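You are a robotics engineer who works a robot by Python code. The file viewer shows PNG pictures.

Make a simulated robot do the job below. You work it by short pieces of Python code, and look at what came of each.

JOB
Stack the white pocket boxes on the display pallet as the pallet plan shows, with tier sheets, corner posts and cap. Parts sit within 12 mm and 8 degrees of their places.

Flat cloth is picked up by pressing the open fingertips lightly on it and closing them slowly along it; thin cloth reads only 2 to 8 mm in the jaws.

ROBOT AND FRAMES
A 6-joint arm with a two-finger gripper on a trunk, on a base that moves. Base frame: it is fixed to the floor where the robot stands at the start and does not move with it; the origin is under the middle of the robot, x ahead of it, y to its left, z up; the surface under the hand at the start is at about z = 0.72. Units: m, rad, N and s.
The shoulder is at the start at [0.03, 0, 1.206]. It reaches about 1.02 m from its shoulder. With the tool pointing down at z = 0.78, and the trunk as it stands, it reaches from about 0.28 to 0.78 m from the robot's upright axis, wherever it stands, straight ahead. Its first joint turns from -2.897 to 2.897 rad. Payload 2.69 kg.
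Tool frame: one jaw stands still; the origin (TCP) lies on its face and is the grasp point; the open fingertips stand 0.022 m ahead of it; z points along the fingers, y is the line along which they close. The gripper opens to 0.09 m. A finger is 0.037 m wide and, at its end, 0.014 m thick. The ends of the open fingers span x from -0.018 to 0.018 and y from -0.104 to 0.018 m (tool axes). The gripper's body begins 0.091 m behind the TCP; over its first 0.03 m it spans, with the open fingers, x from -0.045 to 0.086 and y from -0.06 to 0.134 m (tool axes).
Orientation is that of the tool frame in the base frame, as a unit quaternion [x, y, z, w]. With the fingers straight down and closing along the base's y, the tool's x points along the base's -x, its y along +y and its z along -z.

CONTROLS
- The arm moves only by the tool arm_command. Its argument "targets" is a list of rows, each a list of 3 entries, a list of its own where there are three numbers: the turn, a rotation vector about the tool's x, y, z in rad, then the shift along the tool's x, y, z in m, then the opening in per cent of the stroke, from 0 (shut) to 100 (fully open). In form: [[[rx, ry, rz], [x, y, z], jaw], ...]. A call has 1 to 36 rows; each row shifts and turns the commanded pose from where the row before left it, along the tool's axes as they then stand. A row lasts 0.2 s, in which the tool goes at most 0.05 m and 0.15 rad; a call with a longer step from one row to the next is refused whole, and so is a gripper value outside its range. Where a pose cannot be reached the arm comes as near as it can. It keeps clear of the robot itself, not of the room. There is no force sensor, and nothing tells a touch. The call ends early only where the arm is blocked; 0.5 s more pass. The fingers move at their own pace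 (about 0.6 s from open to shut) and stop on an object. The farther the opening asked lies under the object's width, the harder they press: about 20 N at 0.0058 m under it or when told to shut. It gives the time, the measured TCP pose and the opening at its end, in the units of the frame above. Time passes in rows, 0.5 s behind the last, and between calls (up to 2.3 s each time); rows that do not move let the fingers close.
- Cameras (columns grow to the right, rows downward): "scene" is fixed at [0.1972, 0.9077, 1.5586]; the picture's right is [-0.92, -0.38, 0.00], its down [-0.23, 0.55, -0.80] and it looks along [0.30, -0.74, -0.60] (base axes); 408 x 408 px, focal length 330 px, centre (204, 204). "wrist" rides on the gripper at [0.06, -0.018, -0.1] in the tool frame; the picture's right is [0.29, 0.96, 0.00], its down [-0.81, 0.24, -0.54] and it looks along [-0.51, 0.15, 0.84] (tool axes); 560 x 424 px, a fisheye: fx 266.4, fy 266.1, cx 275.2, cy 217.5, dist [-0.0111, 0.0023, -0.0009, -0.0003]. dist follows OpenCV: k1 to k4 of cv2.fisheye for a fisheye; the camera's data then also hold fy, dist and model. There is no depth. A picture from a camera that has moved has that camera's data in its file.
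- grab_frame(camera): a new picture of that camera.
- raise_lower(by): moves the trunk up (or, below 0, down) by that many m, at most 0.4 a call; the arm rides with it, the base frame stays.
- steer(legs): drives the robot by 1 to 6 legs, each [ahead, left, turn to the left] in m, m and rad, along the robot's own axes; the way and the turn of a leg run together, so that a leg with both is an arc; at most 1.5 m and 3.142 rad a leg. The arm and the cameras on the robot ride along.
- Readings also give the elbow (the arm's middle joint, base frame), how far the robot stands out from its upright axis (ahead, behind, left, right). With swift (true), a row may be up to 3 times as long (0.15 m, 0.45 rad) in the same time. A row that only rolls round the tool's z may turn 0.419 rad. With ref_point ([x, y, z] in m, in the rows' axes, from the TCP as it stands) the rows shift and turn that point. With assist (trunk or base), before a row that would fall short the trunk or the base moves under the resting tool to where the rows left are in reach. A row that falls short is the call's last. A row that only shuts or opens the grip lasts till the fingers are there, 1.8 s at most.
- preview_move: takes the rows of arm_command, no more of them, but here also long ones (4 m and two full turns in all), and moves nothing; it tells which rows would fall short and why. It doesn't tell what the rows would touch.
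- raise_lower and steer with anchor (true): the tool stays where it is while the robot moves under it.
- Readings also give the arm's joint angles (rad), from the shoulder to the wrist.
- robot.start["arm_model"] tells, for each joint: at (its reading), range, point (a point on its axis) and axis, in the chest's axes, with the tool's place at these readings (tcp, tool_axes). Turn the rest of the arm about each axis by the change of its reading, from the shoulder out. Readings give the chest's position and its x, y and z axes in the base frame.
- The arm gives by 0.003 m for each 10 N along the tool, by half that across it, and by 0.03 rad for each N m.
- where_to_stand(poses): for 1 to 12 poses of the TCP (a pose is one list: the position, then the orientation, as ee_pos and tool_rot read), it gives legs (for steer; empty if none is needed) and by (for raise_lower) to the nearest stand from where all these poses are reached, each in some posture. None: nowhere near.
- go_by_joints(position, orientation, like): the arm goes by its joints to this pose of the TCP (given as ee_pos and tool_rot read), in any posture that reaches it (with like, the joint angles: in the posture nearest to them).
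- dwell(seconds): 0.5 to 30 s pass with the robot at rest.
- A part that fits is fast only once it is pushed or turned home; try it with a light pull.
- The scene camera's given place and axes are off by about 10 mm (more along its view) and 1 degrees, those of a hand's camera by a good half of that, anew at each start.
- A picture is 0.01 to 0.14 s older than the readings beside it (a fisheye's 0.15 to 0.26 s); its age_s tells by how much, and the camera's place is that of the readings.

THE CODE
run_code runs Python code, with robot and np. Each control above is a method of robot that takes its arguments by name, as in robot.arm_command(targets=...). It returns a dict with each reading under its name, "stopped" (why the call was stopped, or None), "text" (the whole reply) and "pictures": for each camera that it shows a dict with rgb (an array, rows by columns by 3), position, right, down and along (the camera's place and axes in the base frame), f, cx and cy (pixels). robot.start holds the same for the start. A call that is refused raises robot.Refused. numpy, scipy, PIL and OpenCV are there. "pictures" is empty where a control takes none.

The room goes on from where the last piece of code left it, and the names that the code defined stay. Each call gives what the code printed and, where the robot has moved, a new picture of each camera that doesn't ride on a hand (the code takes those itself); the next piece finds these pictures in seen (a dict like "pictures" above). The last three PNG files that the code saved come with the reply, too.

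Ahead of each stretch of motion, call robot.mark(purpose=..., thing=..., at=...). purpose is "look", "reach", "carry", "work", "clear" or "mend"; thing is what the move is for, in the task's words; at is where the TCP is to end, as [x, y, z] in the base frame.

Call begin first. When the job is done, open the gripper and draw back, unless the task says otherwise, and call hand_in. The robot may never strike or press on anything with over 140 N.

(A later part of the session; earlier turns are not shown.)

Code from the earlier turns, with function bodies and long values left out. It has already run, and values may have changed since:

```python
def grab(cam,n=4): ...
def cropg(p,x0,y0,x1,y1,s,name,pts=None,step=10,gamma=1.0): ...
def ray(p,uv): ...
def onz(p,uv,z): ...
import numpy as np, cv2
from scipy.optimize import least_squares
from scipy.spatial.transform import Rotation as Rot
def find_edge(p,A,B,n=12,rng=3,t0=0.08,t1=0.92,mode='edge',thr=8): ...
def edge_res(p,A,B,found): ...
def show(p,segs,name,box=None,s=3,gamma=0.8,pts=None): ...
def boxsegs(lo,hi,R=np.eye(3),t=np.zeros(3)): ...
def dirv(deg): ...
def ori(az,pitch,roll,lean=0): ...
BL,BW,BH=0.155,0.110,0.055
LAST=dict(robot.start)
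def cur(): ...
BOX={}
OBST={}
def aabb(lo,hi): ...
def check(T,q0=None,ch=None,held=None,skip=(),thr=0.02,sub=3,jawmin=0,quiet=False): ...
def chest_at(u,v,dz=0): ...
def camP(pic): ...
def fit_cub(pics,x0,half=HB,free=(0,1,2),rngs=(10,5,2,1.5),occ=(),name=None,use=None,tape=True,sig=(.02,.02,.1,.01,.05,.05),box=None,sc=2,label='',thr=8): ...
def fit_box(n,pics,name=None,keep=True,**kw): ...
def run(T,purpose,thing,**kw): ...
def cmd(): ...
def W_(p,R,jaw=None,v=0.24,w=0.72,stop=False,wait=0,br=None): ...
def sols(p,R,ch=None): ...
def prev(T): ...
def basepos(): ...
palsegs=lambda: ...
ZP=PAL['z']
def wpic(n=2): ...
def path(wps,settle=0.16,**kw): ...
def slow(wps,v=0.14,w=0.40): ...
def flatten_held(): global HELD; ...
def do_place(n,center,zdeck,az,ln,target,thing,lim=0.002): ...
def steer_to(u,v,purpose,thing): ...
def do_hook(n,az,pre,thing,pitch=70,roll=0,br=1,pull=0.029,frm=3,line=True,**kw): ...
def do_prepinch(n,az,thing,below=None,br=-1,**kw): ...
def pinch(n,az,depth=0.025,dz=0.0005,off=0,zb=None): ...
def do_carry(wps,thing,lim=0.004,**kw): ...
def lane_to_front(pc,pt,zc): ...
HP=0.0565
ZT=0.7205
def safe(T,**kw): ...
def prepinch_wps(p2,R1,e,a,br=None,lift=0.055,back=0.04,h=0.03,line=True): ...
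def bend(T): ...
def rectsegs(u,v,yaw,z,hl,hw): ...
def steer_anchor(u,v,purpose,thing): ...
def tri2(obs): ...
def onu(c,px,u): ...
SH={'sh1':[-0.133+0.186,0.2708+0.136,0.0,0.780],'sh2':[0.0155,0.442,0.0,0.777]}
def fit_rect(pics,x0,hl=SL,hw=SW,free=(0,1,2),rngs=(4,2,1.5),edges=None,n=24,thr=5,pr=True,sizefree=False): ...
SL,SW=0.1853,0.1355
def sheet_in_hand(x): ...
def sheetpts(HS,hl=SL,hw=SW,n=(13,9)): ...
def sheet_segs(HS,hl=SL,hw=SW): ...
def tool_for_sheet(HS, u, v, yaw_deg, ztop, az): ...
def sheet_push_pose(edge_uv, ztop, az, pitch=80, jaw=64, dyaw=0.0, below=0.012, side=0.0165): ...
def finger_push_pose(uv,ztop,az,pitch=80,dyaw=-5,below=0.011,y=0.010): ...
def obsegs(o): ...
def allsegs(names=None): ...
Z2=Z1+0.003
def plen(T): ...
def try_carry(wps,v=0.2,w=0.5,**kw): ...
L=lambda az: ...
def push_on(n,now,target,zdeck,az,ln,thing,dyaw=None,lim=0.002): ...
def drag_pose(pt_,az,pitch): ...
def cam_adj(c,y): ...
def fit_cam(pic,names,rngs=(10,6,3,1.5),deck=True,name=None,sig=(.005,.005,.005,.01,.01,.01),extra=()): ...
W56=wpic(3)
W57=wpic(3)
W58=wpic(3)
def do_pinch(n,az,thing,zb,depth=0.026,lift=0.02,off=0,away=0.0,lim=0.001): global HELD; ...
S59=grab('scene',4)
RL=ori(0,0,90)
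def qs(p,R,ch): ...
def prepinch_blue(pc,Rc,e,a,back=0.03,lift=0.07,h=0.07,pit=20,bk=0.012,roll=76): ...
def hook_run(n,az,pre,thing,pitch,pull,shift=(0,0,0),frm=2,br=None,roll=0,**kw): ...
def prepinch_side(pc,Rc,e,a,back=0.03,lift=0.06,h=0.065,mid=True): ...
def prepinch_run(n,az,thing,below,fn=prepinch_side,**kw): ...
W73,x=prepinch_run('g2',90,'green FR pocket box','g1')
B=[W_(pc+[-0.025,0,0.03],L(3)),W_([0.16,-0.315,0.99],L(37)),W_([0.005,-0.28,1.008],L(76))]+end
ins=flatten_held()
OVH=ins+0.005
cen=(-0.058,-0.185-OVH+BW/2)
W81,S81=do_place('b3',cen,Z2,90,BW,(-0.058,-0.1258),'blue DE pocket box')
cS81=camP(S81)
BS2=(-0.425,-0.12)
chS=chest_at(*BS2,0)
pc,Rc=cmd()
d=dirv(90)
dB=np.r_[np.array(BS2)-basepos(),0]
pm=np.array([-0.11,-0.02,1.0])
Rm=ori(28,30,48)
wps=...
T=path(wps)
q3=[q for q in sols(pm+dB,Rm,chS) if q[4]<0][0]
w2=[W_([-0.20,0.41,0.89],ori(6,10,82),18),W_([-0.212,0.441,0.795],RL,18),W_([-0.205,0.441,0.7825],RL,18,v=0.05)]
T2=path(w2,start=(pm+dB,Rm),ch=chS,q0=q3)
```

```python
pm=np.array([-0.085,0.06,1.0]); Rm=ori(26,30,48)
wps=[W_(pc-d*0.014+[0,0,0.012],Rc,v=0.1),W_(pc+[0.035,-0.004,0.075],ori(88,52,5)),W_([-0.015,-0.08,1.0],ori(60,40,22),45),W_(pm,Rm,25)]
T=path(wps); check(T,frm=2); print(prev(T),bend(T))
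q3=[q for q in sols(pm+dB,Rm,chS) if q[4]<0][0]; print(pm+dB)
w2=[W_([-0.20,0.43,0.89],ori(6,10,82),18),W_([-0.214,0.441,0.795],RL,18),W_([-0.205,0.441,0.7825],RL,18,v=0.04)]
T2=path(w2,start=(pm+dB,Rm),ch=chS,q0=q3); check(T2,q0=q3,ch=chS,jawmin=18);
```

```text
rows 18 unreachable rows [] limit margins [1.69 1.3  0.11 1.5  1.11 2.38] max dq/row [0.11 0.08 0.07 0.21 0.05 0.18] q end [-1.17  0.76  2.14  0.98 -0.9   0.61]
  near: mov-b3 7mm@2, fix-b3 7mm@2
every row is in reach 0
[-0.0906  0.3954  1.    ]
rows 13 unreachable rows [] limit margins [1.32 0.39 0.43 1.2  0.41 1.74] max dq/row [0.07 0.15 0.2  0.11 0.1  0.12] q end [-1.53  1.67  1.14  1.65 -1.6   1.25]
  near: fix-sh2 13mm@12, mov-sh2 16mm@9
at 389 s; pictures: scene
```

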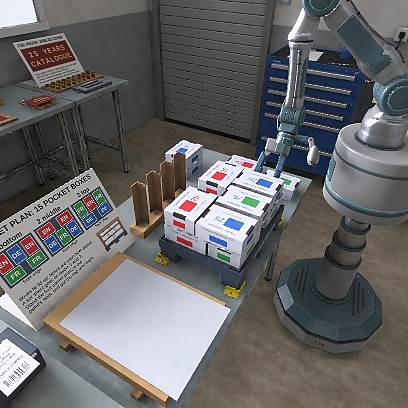

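```python
r=run(T,'reach','tier sheet')
r=steer_to(*BS2,'reach','tier sheet')
T=path(w2); safe(T)
r=run(T,'reach','tier sheet')
W82=wpic(3); c82=camP(W82); S82=grab('scene',4); cS82=camP(S82)
capsg=boxsegs(np.array([-0.1465,0.2923,0.740]),np.array([0.256,0.596,0.774]))
show(c82,rectsegs(*SH['sh2'],SL,SW)+capsg,'a.png',s=2)
cropg(W82,200,120,320,300,6,'b.png',gamma=0.7)
```

```text
at [-0.0872  0.0612  1.0014] err mm [-2.2  1.2  1.4] rot err deg [0.06 0.07 0.19] width 0.0225 t 393.0
time: 395.3
ee_pos: [0.4093, 0.4426, 1.0014]
tool_rot: [0.217, 0.839, 0.276, 0.416]
width: 0.0225
joint angles: [-1.176, 0.75, 0.0, 2.154, 0.979, -0.904, 0.613]
elbow: [0.1669, 0.2539, 1.4776]
trunk travel left (down, up): [-0.275, 0.265]
robot x, y, heading: [0.0222, -0.0293, 0.012]
stands out: [0.42, 0.27, 0.565, 0.27]
chest position: [0.024, -0.026, 1.2061]
chest axes: [[0.9999, 0.0106, -0.0014], [-0.0106, 0.9999, -0.0018], [0.0013, 0.0019, 1.0]]
base [-0.4218 -0.1201  0.    ]
rows 13 unreachable rows [] limit margins [1.32 0.39 0.41 1.2  0.41 1.74] max dq/row [0.07 0.15 0.2  0.11 0.09 0.12] q end [-1.53  1.67  1.15  1.66 -1.6   1.25]
  near: fix-sh2 13mm@12, mov-sh2 16mm@9
at [-0.2049  0.4414  0.7808] err mm [ 0.1  0.4 -1.7] rot err deg [0.11 0.01 0.25] width 0.0163 t 398.5
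at 399 s; pictures: scene, a.png, b.png
```

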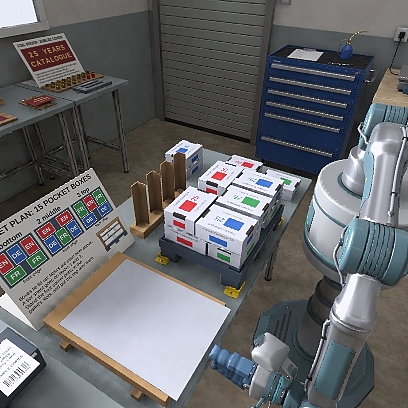

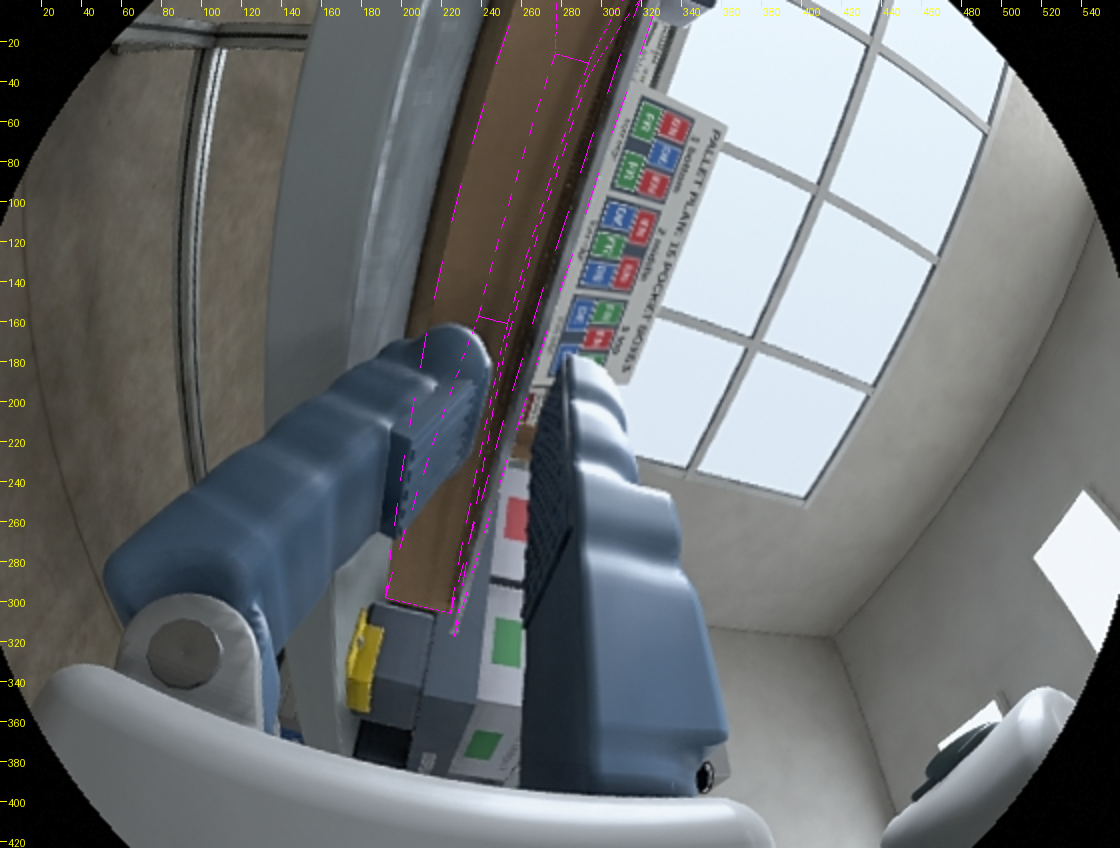

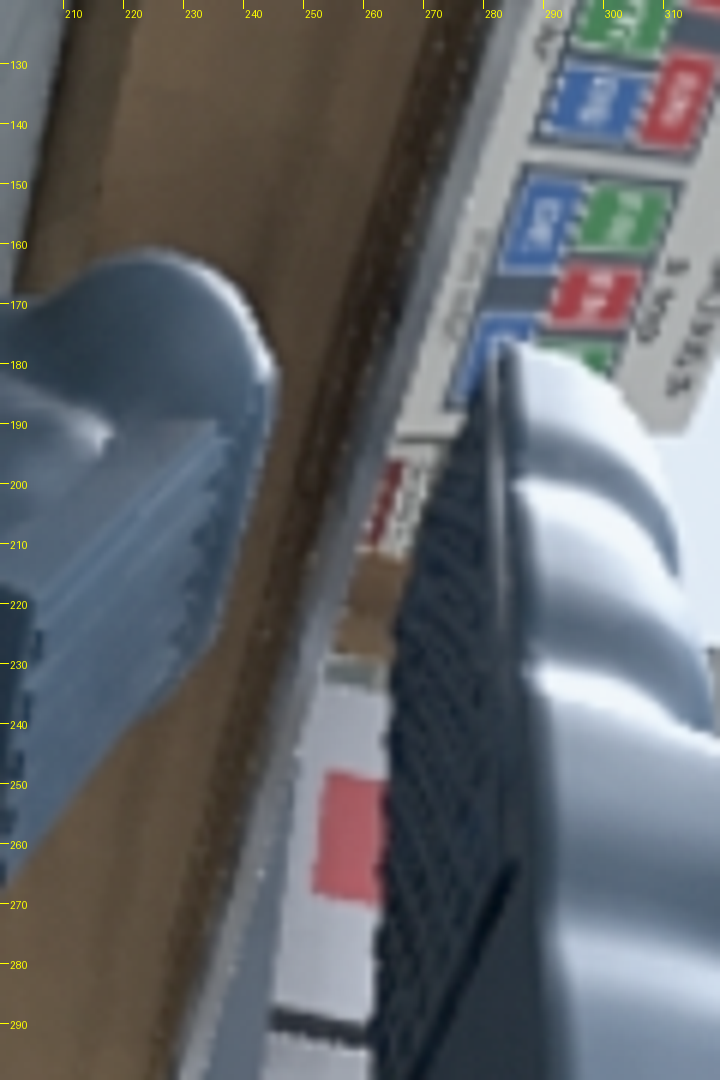

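```python
g=np.array([-0.1715,0.4412,0.7782])
wps=[W_(g+[-0.012,0,0.0035],RL,16,v=0.06),W_(g+[0,0,0.003],RL,16,v=0.035),W_(g,RL,16,v=0.02,stop=True),W_(g,RL,0,wait=0.4),W_(g+[-0.022,0,0],RL,0,v=0.04,stop=True)]
T=path(wps); check(T,skip=('sh2',)); print(prev(T))
r=run(T,'work','tier sheet')
S83=grab('scene',4); cS83=camP(S83)
x2=fit_rect([cS83],[SH['sh2'][0]-0.022]+SH['sh2'][1:],SL,SW,rngs=(8,4,2,1.5))
```

```text
rows 15 unreachable rows [] limit margins [1.34 0.38 1.11 1.21 0.41 1.74] max dq/row [0.02 0.   0.   0.02 0.01 0.  ] q end [-1.5   1.68  1.15  1.63 -1.59  1.26]
  near: mov-cap 2mm@5, fix-cap 5mm@6, mov-table 12mm@5
every row is in reach
at [-0.1934  0.442   0.7779] err mm [ 0.1  0.8 -0.3] rot err deg [-0.05 -0.18  0.2 ] width 0.0029 t 402.8
rect u -0.0082 v 0.4398 yaw -0.06 z 0.7770 half 0.1853 0.1355 | n 96 inl 94 med 0.10 [(0, 24), (1, 24), (2, 24), (3, 24)]
at 403 s; pictures: scene
```

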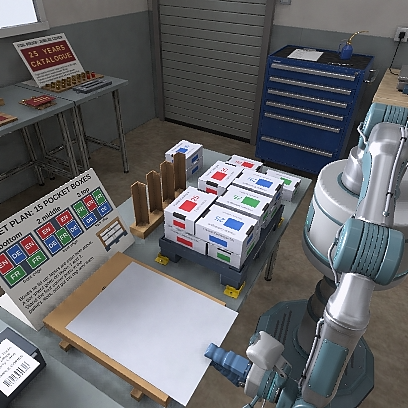

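```python
SH['sh2']=list(x2[:4])
pc,Rc=cmd(); g=np.array([-0.1755,0.4408,0.7782])
wps=[W_(pc+[0,0,0.002],RL,15,v=0.02,wait=0.25),W_(g+[0,0,0.0025],RL,15,v=0.04),W_(g,RL,15,v=0.02,stop=True),W_(g,RL,0,wait=0.4)]
T=path(wps); check(T,skip=('sh2',)); print(prev(T))
r=run(T,'reach','tier sheet')
S84=grab('scene',4); x2=fit_rect([camP(S84)],SH['sh2'],SL,SW); SH['sh2']=list(x2[:4])
assert 0.001<LAST['width']<0.005
HS=sheet_in_hand(SH['sh2']); print(HS)
OBST.pop('sh2')
pc,Rc=cmd()
wps=[W_(pc+[0,0,0.01],RL,v=0.04),W_(pc+[0,-0.005,0.08],RL,v=0.14),W_(pc+[0.01,-0.04,0.185],ori(2,0,90),v=0.16)]
T=path(wps); check(T,held=sheetpts(HS),frm=3); print(prev(T),bend(T))
r=run(T,'carry','tier sheet')
S85=grab('scene',4); show(camP(S85),sheet_segs(HS),'a.png',box=(30,170,300,408),s=4)
```

```text
rows 11 unreachable rows [] limit margins [1.36 0.38 1.11 1.23 0.42 1.74] max dq/row [0.01 0.   0.   0.01 0.   0.  ] q end [-1.47  1.68  1.15  1.6  -1.58  1.26]
  near: mov-cap 6mm@5, fix-cap 8mm@6, mov-table 14mm@5
every row is in reach
at [-0.1746  0.4417  0.7789] err mm [0.9 0.9 0.7] rot err deg [-0.12  0.11  0.14] width 0.0029 t 406.1
rect u -0.0085 v 0.4398 yaw -0.07 z 0.7770 half 0.1853 0.1355 | n 93 inl 93 med 0.09 [(0, 24), (1, 24), (2, 24), (3, 21)]
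(array([-0.0023, -0.0016,  0.1661]), array([[-0.0037,  1.    , -0.0021],
       [ 0.0019,  0.0021,  1.    ],
       [ 1.    ,  0.0037, -0.0019]]))
rows 10 unreachable rows [] limit margins [1.39 0.39 0.8  1.26 0.43 1.63] max dq/row [0.01 0.08 0.11 0.01 0.   0.02] q end [-1.45  1.18  1.76  1.55 -1.56  1.38]
  near: 
every row is in reach 1.553759633919103
at [-0.1649  0.4018  0.9635] err mm [-0.3  0.1 -0.4] rot err deg [0.09 0.35 0.09] width 0.0032 t 408.3
at 408 s; pictures: scene, a.png
```

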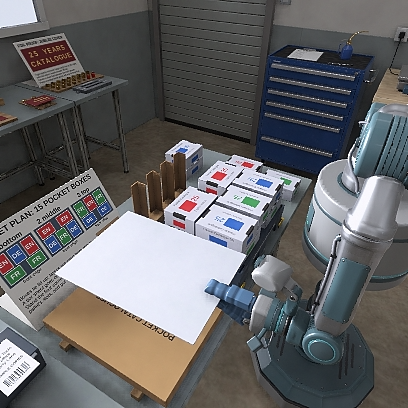

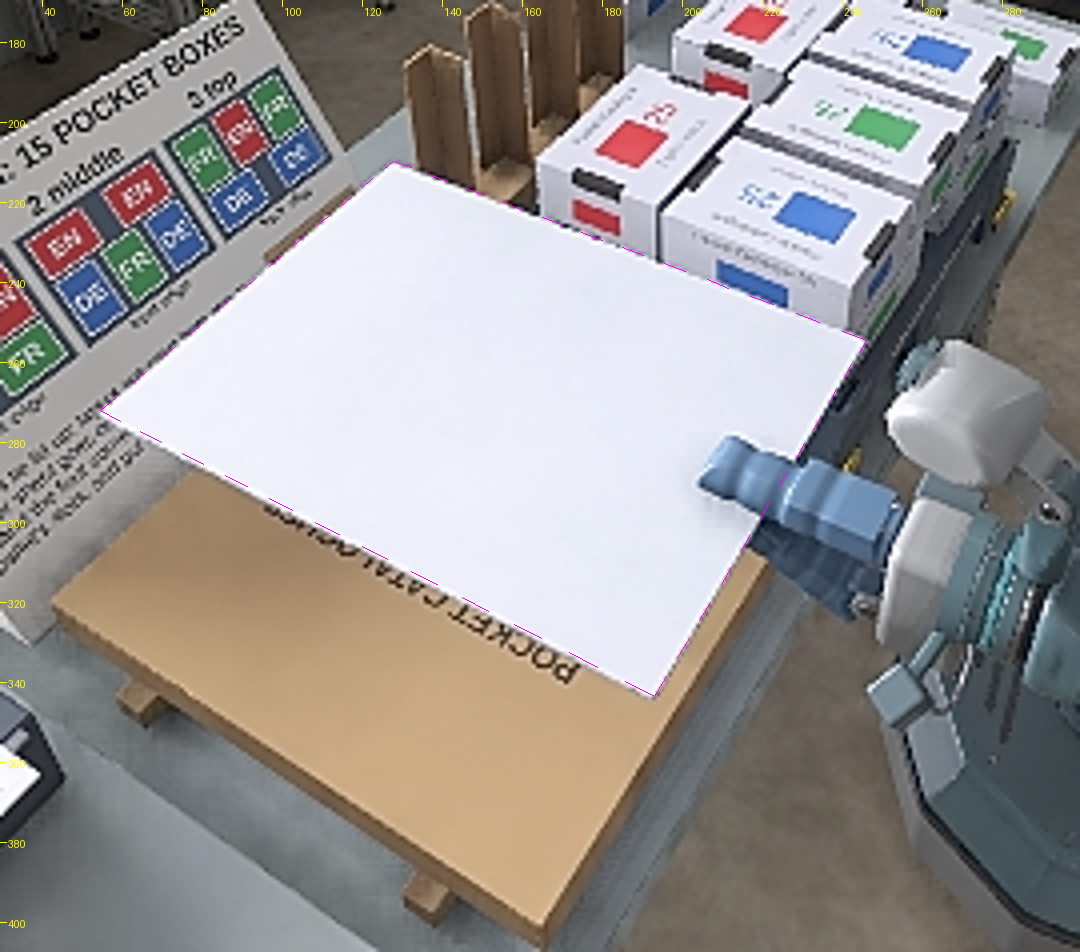

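```python
BQ=(-0.42,-0.50)
r=steer_to(*BQ,'carry','tier sheet')
Z2t=Z2+HP; Z3=Z2t+0.003
OFF=-0.047
pt,Rt=tool_for_sheet(HS,0.0,OFF,90,Z2t+0.0035,90); print(pt,cur()[0])
pc,Rc=cmd()
def try_sheet(wps,v=0.16,w=0.45):
    T=path(slow([dict(x) for x in wps],v,w),sm=0.5); q,bad,mg,wd=check(T,held=sheetpts(HS),quiet=True)
    print('rows',len(T[0])-1,'len %.2f'%plen(T),'bad',len(bad),'margin %.2f'%mg.min(),'bend %.2f'%bend(T),[(k,round(v[0]*1000),v[1]) for k,v in wd.items() if v[0]<0.03])
    return T
A=[W_([-0.125,0.0,1.0],L(13)),W_([-0.02,-0.06,1.005],L(38)),W_([0.02,-0.13,1.0],L(62)),W_([0.008,-0.225,0.985],L(85)),W_(pt+[0,-0.012,0.03],Rt),W_(pt+[0,0,0.012],Rt,v=0.04)]
T=try_sheet(A)
```

```text
time: 410.7
ee_pos: [0.2945, 0.0828, 0.9628]
tool_rot: [0.522, 0.479, 0.477, 0.52]
width: 0.0032
joint angles: [-1.461, 1.18, 0.0, 1.754, 1.56, -1.566, 1.367]
elbow: [0.0467, -0.0149, 1.3251]
trunk travel left (down, up): [-0.275, 0.265]
robot x, y, heading: [-0.0247, -0.4025, 0.01]
stands out: [0.347, 0.27, 0.582, 0.27]
chest position: [-0.0217, -0.3981, 1.2051]
chest axes: [[0.9999, 0.0106, -0.0011], [-0.0106, 0.9999, -0.0039], [0.0011, 0.0039, 1.0]]
base [-0.4227 -0.4962  0.    ]
[-0.0017 -0.2132  0.9231] [-0.1652  0.0244  0.9628]
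rows 24 len 0.40 bad 0 margin 0.19 bend 1.81 [(('mov', 'b3'), 10, 23), (('mov', 'r2'), 14, 23), (('held', 'r3'), 11, 23), (('held', 'r2'), 10, 23), (('held', 'b4'), 11, 23), (('held', 'g2'), 11, 23), (('held', 'b3'), 11, 23), (('fix', 'b3'), 17, 23)]
at 411 s; pictures: scene
```

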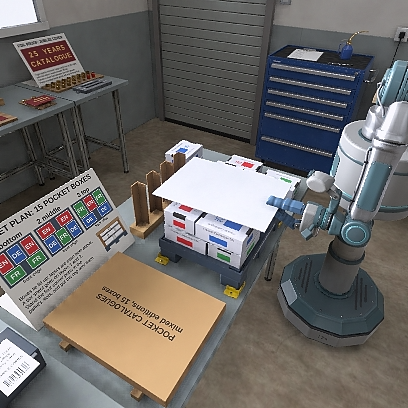

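```python
A=[W_([-0.12,0.015,1.0],L(13)),W_([-0.005,-0.025,1.01],L(38)),W_([0.035,-0.10,1.01],L(62)),W_([0.015,-0.215,0.99],L(85)),W_(pt+[0,-0.012,0.03],Rt),W_(pt+[0,0,0.012],Rt,v=0.04)]
T=try_sheet(A); print(prev(T))
assert bend(T)<1.77
r=run(T,'carry','tier sheet')
W86=wpic(3); c86=camP(W86); S86=grab('scene',4); cS86=camP(S86)
p_,R_=cur(); c=p_+R_@HS[0]; Rs=R_@HS[1]
x0=[c[0],c[1],np.arctan2(Rs[1,0],Rs[0,0]),c[2]]; print(np.round(x0,4),np.degrees(x0[2]),Rs[2])
x=fit_rect([cS86],x0,SL,SW,rngs=(2,1.5))
show(cS86,sheet_segs(HS)+palsegs(),'a.png',box=(140,130,310,290),s=6)
show(c86,sheet_segs(HS)+palsegs()+allsegs(['r2','b3','g3','r5']),'b.png',s=2)
```

```text
rows 24 len 0.43 bad 0 margin 0.29 bend 1.71 [(('held', 'sign'), -4, 8), (('mov', 'b3'), 10, 23), (('held', 'r3'), 11, 23), (('held', 'r2'), 10, 23), (('held', 'b4'), 11, 23), (('held', 'g2'), 11, 23), (('held', 'b3'), 11, 23), (('mov', 'r2'), 14, 23), (('fix', 'b3'), 17, 23)]
every row is in reach
at [-0.0009 -0.2149  0.9346] err mm [ 0.8 -1.7 -0.5] rot err deg [ 0.07  0.17 -0.01] width 0.0028 t 415.8
[ 0.0007 -0.049   1.5711  0.9327] 90.01564076775816 [0.0047 0.0061 1.    ]
rect u -0.0010 v -0.0446 yaw 90.11 z 0.9327 half 0.1853 0.1355 | n 96 inl 74 med 0.21 [(0, 24), (1, 24), (2, 24), (3, 24)]
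at 416 s; pictures: scene, a.png, b.png
```

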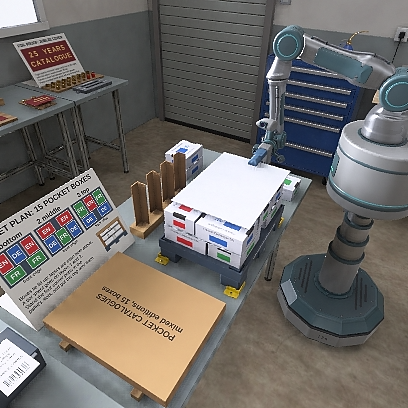

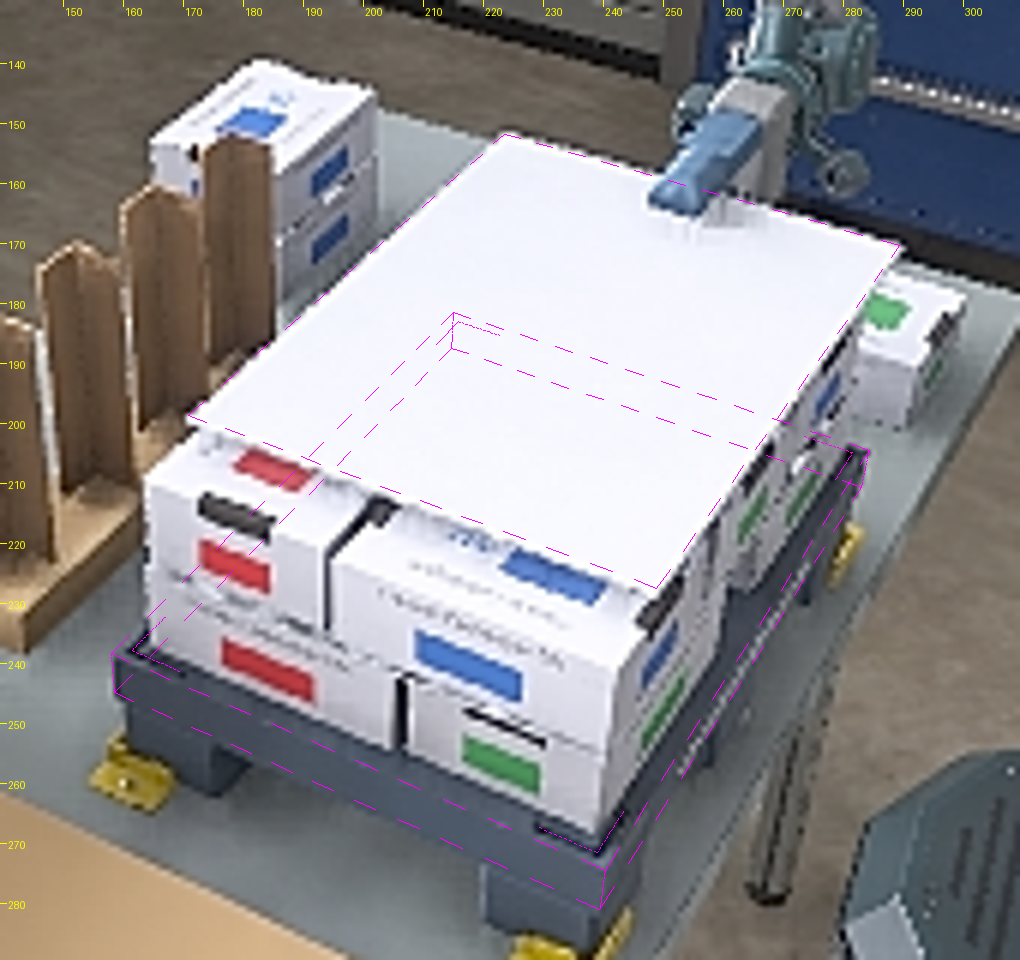

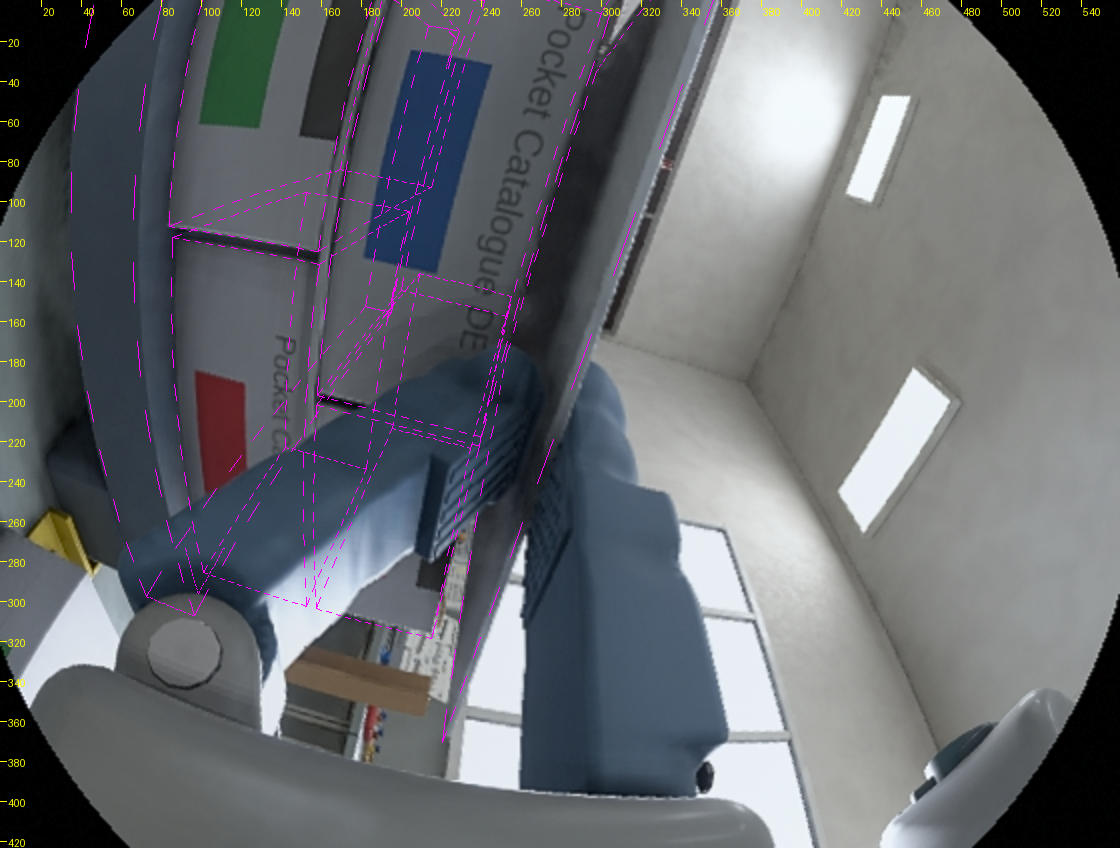

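```python
pc,Rc=cmd(); d=dirv(90)
pt=np.array([pc[0]+0.0002,-0.2135,Z2t+0.0035]); Rt=Rc@Rot.from_rotvec([0,0,0.0]).as_matrix()
edge0=-0.2135+HS[0][2]-SL
pp0,Rp=sheet_push_pose((0,edge0-0.012),Z3,90,79,below=0.011,side=0.0172,dyaw=-2.0); pp1,_=sheet_push_pose((0,-SL-0.014),Z3,90,79,below=0.011,side=0.0172,dyaw=-2.0)
wps=[W_(pt+[0,0,0.003],Rt,v=0.05),W_(pt,Rt,v=0.02,stop=True),W_(pt,Rt,24,wait=0.3),W_(pt+[0,0,0.003],Rt,v=0.04),W_(pt-d*0.05+[0,0,0.004],Rt,v=0.12),
     W_(pt-d*0.064+[-0.008,0,0.022],ori(90,26,72),45),W_(pp0-d*0.010+[0,0,0.018],ori(89,67,12),64),W_(pp0,Rp,v=0.1),W_(pp0+d*0.013,Rp,v=0.05),W_(pp1,Rp,v=0.05)]
OBST['shB']=aabb([-SW,edge0,Z2t],[SW,edge0+2*SL,Z3])
T=path(wps); check(T,skip=('shB',)); check(T,frm=9,to=len(T[0])-9); print(prev(T),bend(T),len(T[0]))
```

```text
rows 31 unreachable rows [] limit margins [2.43 0.82 0.24 0.41 0.42 1.49] max dq/row [0.06 0.08 0.05 0.25 0.11 0.22] q end [-0.44  0.63  2.2  -2.46 -0.25  1.51]
  near: mov-b3 6mm@5, fix-b3 9mm@3, mov-r2 11mm@5, fix-r2 13mm@3
rows 31 unreachable rows [] limit margins [2.43 0.82 0.24 0.41 0.42 1.49] max dq/row [0.06 0.08 0.05 0.25 0.11 0.22] q end [-0.44  0.63  2.2  -2.46 -0.25  1.51]
  near: fix-shB 5mm@9, mov-shB 16mm@23
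every row is in reach 1.5837334091008684 32
at 416 s; pictures: scene
```

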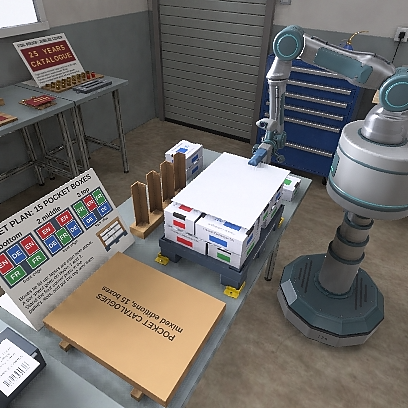

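```python
r=run(T,'carry','tier sheet')
W87=wpic(3); c87=camP(W87); S87=grab('scene',4); cS87=camP(S87)
OBST.pop('shB')
c,y=fit_cam(W87,['g3','r5','b3','r2'],rngs=(4,2,1.5))
x=fit_rect([c],[0,-0.014,np.pi/2,Z3],SL,SW,rngs=(8,4,2,1.5))
xs=fit_rect([cS87],x[:4],SL,SW,rngs=(1.2,1.0))
show(cS87,rectsegs(*x),'a.png',box=(150,140,300,260),s=7)
show(c,rectsegs(*x)+palsegs(),'b.png',s=2)
```

```text
at [-0.0325 -0.215   0.9313] err mm [-0.7  2.7  1.3] rot err deg [ 0.07  0.07 -0.19] width 0.0571 t 422.8
cam shift mm [0.3 0.3 4.3] rot deg [-0.78  0.53 -0.62] sd mm [0.4 0.5 0.4] [(52, 0.42), (56, 0.4), (21, 0.3), (22, 0.21), (33, 0.84)]
rect u -0.0018 v -0.0108 yaw 88.81 z 0.9226 half 0.1853 0.1355 | n 53 inl 29 med 0.54 [(0, 7), (1, 22), (2, 8), (3, 16)]
rect u -0.0004 v -0.0138 yaw 89.86 z 0.9226 half 0.1853 0.1355 | n 91 inl 79 med 0.26 [(0, 24), (1, 24), (2, 22), (3, 21)]
at 423 s; pictures: scene, a.png, b.png
```

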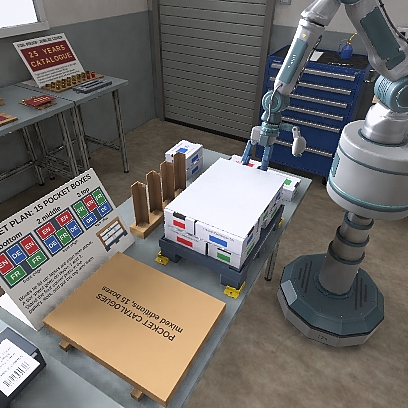

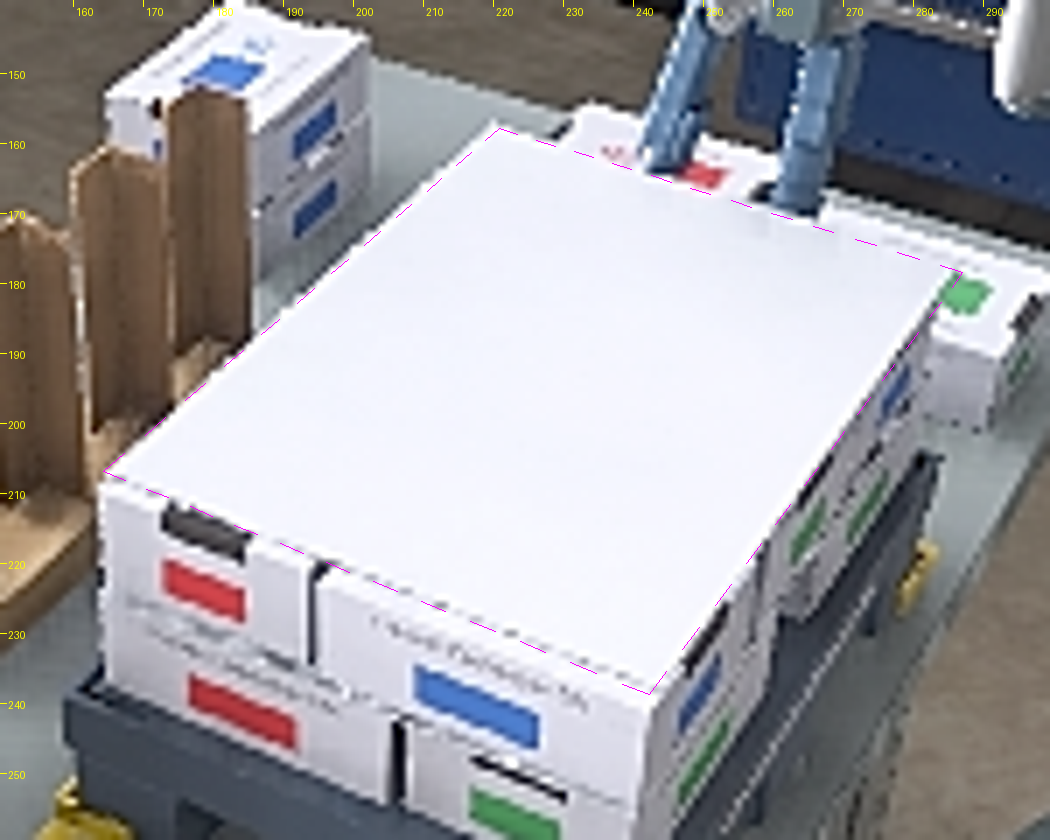

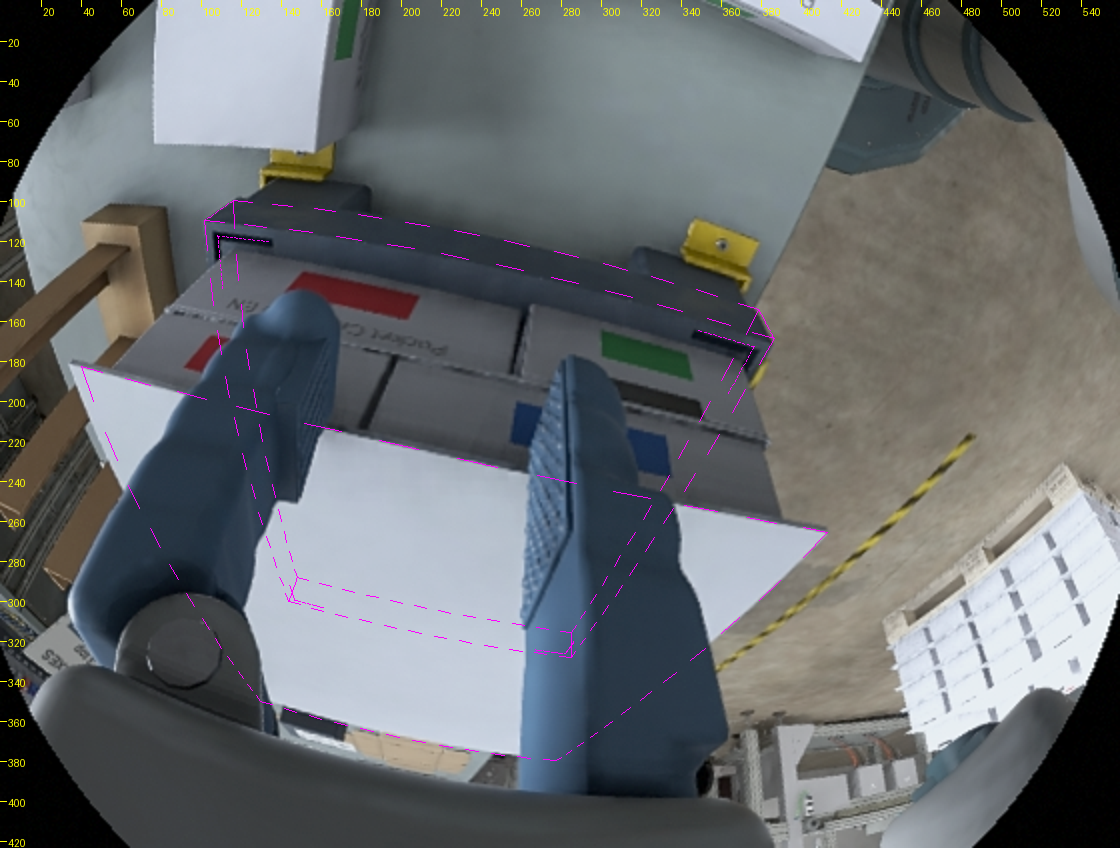

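```python
x=fit_rect([c87],[0,-0.012,np.pi/2,Z3],SL,SW,rngs=(8,4,2,1.5))
x=fit_rect([c87],[0,-0.012,np.pi/2,Z3],SL,SW,rngs=(8,4,2,1.5),free=(0,1,2,3))
print(onz(c87,(35.7,181.3),Z3),onz(c87,(412.7,265.7),Z3))
print('pallet corners',onz(c87,(100.5,109.5),ZP),onz(c87,(386,169),ZP))
show(c87,rectsegs(*x)+palsegs(),'b.png',box=(20,90,160,210),s=7)
show(c87,rectsegs(*x)+palsegs(),'c.png',box=(320,140,440,280),s=7)
```

```text
rect u -0.0017 v -0.0124 yaw 89.99 z 0.9226 half 0.1853 0.1355 | n 54 inl 30 med 0.40 [(0, 10), (1, 21), (2, 7), (3, 16)]
rect u 0.0004 v -0.0143 yaw 89.99 z 0.9243 half 0.1853 0.1355 | n 50 inl 44 med 0.10 [(0, 5), (1, 22), (2, 7), (3, 16)]
[ 0.1321 -0.1982  0.9226] [-0.1365 -0.1976  0.9226]
pallet corners [ 0.1512 -0.1964  0.8036] [-0.1465 -0.2004  0.8036]
at 423 s; pictures: b.png, c.png
```

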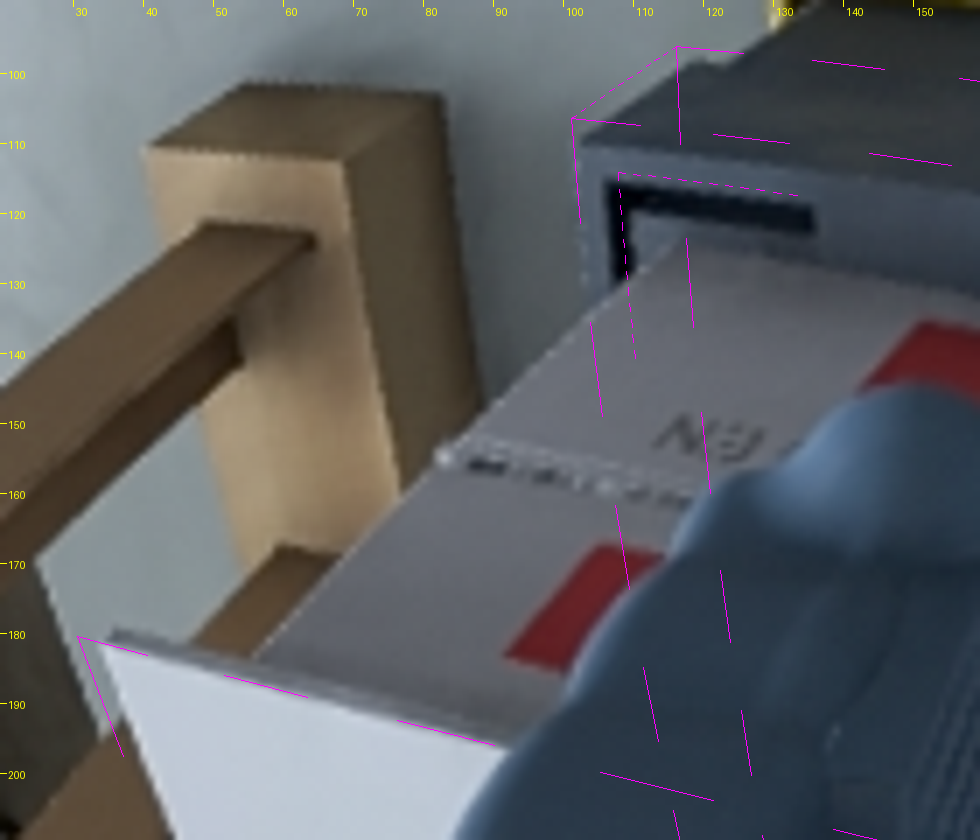

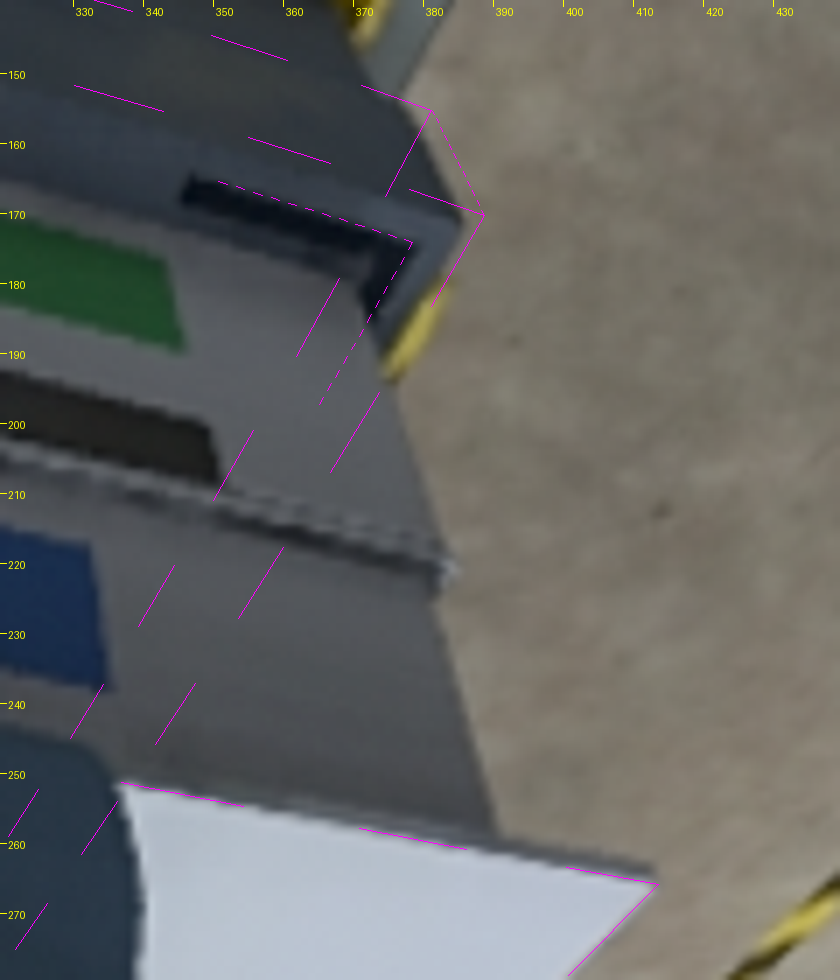

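```python
def onv(c,px,v):
    rr=ray(c,px); o,dv=rr if isinstance(rr,tuple) else (np.array(c['position']),rr)
    return o+dv*(v-o[1])/dv[1]
print('b3 front edge',onv(c87,(390.3,258),-0.1835),onv(c87,(381.5,225),-0.1835),'r2 back edge',onv(c87,(55.5,183),-0.1835),onv(c87,(82,157.5),-0.1835))
print('sheet1 corners',onv(c87,(385,220),-0.185),onv(c87,(81.5,154.5),-0.185))
print('g3 front',onv(c87,(370,179),-0.1835),'r5 back',onv(c87,(117,123),-0.184))
print('sheet2 corners',onz(c87,(34,182),Z3),onz(c87,(413,266),Z3),onz(c87,(34,182),Z3+0.001),onz(c87,(413,266),Z3+0.001))
```

```text
b3 front edge [-0.1303 -0.1835  0.9062] [-0.131  -0.1835  0.8713] r2 back edge [ 0.1302 -0.1835  0.9057] [ 0.1277 -0.1835  0.8698]
sheet1 corners [-0.1353 -0.185   0.8655] [ 0.1294 -0.185   0.8678]
g3 front [-0.1359 -0.1835  0.8035] r5 back [ 0.1293 -0.184   0.8054]
sheet2 corners [ 0.1347 -0.197   0.9226] [-0.1369 -0.1974  0.9226] [ 0.1331 -0.1981  0.9236] [-0.1357 -0.1985  0.9236]
at 423 s; pictures: none, as the robot has not moved
```

```python
pc,Rc=cmd()
T=path([W_(pc+[0,0.0125,-0.0008],Rc,v=0.03,stop=True)]); check(T); print(prev(T))
r=run(T,'work','tier sheet')
W88=wpic(3); c88=camP(W88); S88=grab('scene',4); cS88=camP(S88)
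x=fit_rect([c88],[0,-0.001,np.pi/2,Z3],SL,SW,rngs=(6,3,2,1.5),free=(0,1,2,3))
xs=fit_rect([cS88],[0,-0.001,np.pi/2,Z3],SL,SW,rngs=(1.2,1.0))
show(cS88,rectsegs(*xs),'a.png',box=(150,140,300,260),s=7)
# the fallen green box, lid down
xg=fit_cub([W88],[0.15,-0.31,np.radians(77),0.721],free=(0,1,2),rngs=(12,8,4,2),tape=False,name='b.png',label='g5')
```

```text
rows 5 unreachable rows [] limit margins [2.4  1.42 0.37 0.38 1.75 1.43] max dq/row [0.01 0.   0.01 0.01 0.   0.02] q end [-0.46  0.64  2.18 -2.48 -0.26  1.57]
  near: fix-b3 1mm@4, mov-r2 1mm@4, mov-b3 8mm@4
every row is in reach
at [-0.0324 -0.2031  0.9309] err mm [0.3 0.4 0.9] rot err deg [ 0.24 -0.08 -0.2 ] width 0.0571 t 424.1
rect u -0.0000 v -0.0016 yaw 90.24 z 0.9248 half 0.1853 0.1355 | n 51 inl 43 med 0.07 [(0, 7), (1, 22), (2, 6), (3, 16)]
rect u -0.0009 v -0.0009 yaw 90.20 z 0.9226 half 0.1853 0.1355 | n 92 inl 83 med 0.22 [(0, 24), (1, 23), (2, 24), (3, 21)]
g5 u 0.1528 v -0.3064 yaw 89.66 z 0.7210 tilt 0.00 0.00 | n 36 inl 34 med 0.16 sd [0.0002 0.0001 0.004 ]
at 424 s; pictures: scene, a.png, b.png
```

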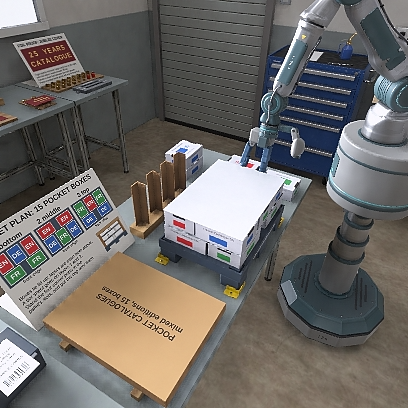

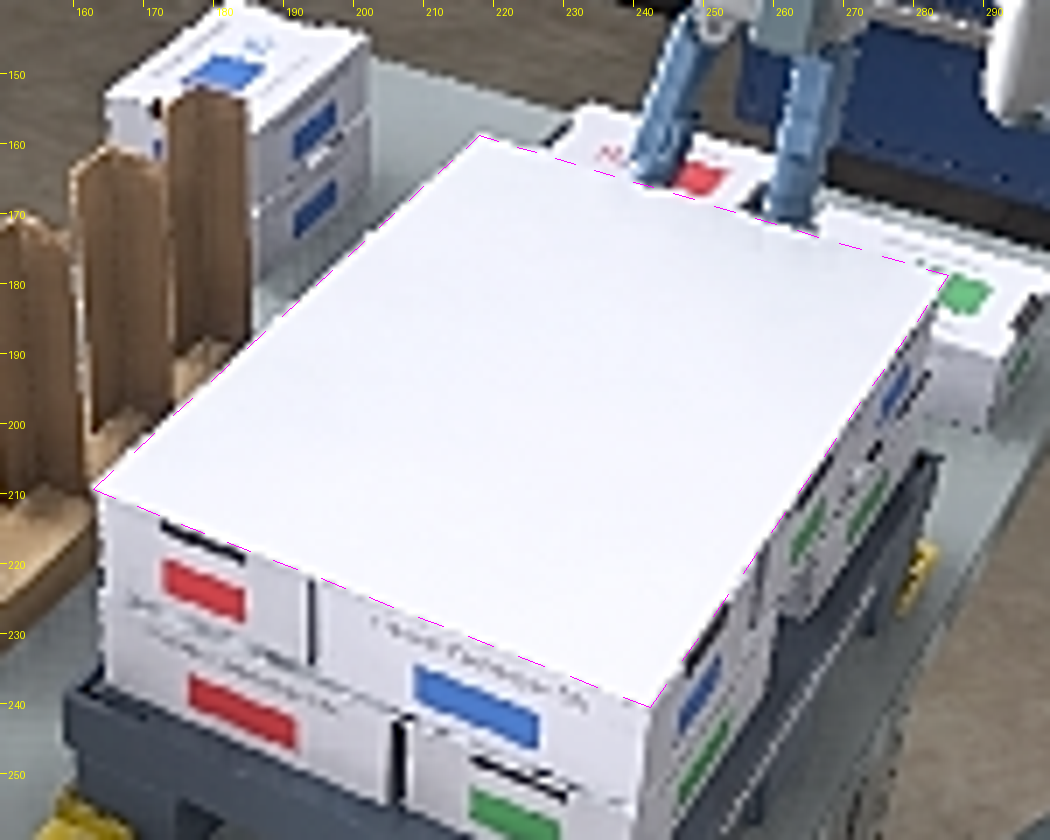

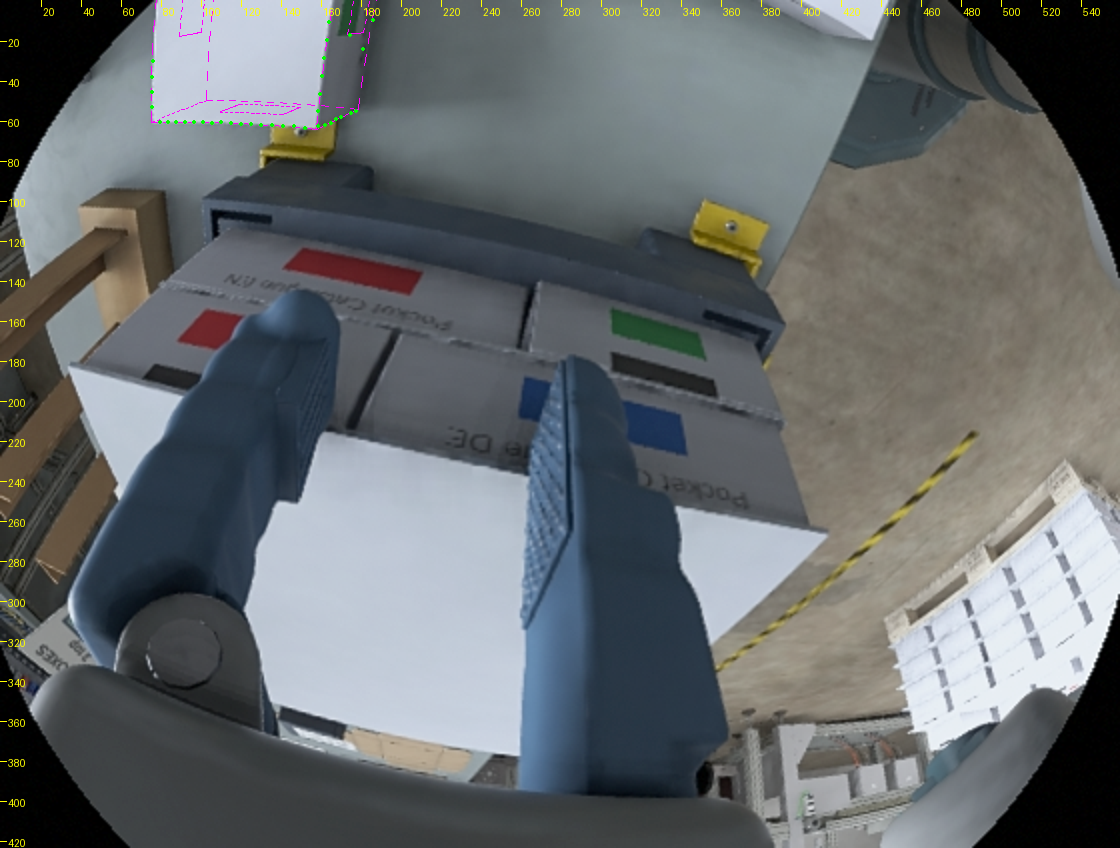

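```python
SH['sh2']=[-0.0005,-0.0012,np.radians(90.2),Z3]
OBST['shB']=aabb([-0.0005-SW,-0.0012-SL,Z2t],[-0.0005+SW,-0.0012+SL,Z3])
OBST.pop('lean'); BOX['g5']=[0.153,-0.3064,np.radians(89.7),0.721]
def fit_line(c,A,B,move,rng=(8,3),n=30,thr=6):
    A=np.array(A,float);B=np.array(B,float); mv=np.array(move,float); y=np.zeros(2)
    for rg in rng:
        f=find_edge(c,A+mv*y[0],B+mv*y[1],n=n,rng=rg,thr=thr)
        if 'mask' in c: f=[g for g in f if c['mask'][int(np.clip(round(g[1][1]),0,423)),int(np.clip(round(g[1][0]),0,559))]]
        so=least_squares(lambda y:edge_res(c,A+mv*y[0],B+mv*y[1],f),y,loss='cauchy',f_scale=0.4,x_scale=0.001); y=so.x
    print(A+mv*y[0],B+mv*y[1],len(f),np.median(np.abs(so.fun)).round(2)); return A+mv*y[0],B+mv*y[1]
for W in (W56,W57): fit_line(camP(W),(0.0,-0.56,ZT),(0.17,-0.56,ZT),(0,1,0))
fit_line(cS88,(-0.16,-0.56,ZT),(0.3,-0.56,ZT),(0,1,0),rng=(2,1.5))
fit_line(camP(S59),(-0.16,-0.56,ZT),(0.42,-0.56,ZT),(0,1,0),rng=(2,1.5))
show(camP(W58),boxsegs(np.array([-0.172,-0.56,ZT-0.04]),np.array([0.455,0.65,ZT])),'a.png',s=2)
show(camP(W73),boxsegs(np.array([-0.172,-0.56,ZT-0.04]),np.array([0.455,0.65,ZT])),'b.png',s=2)
print(BOX['g1'],BOX['r1'])
```

```text
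numpy/_core/fromnumeric.py:3860: RuntimeWarning: Mean of empty slice.
  return _methods._mean(a, axis=axis, dtype=dtype,
numpy/_core/_methods.py:144: RuntimeWarning: invalid value encountered in scalar divide
  ret = ret.dtype.type(ret / rcount)
[ 0.     -0.56    0.7205] [ 0.17   -0.56    0.7205] 0 nan
[ 0.     -0.5596  0.7205] [ 0.17   -0.5566  0.7205] 1 0.0
[-0.16   -0.581   0.7205] [ 0.3    -0.5386  0.7205] 25 0.41
[-0.16   -0.5651  0.7205] [ 0.42   -0.5714  0.7205] 24 0.2
[np.float64(-0.06411234236374416), np.float64(-0.400254913233727), np.float64(-0.025591677993696153), 0.721] [np.float64(0.13241626972031784), np.float64(-0.4431591500585565), np.float64(-0.013922087864939049), 0.721]
at 424 s; pictures: a.png, b.png
```

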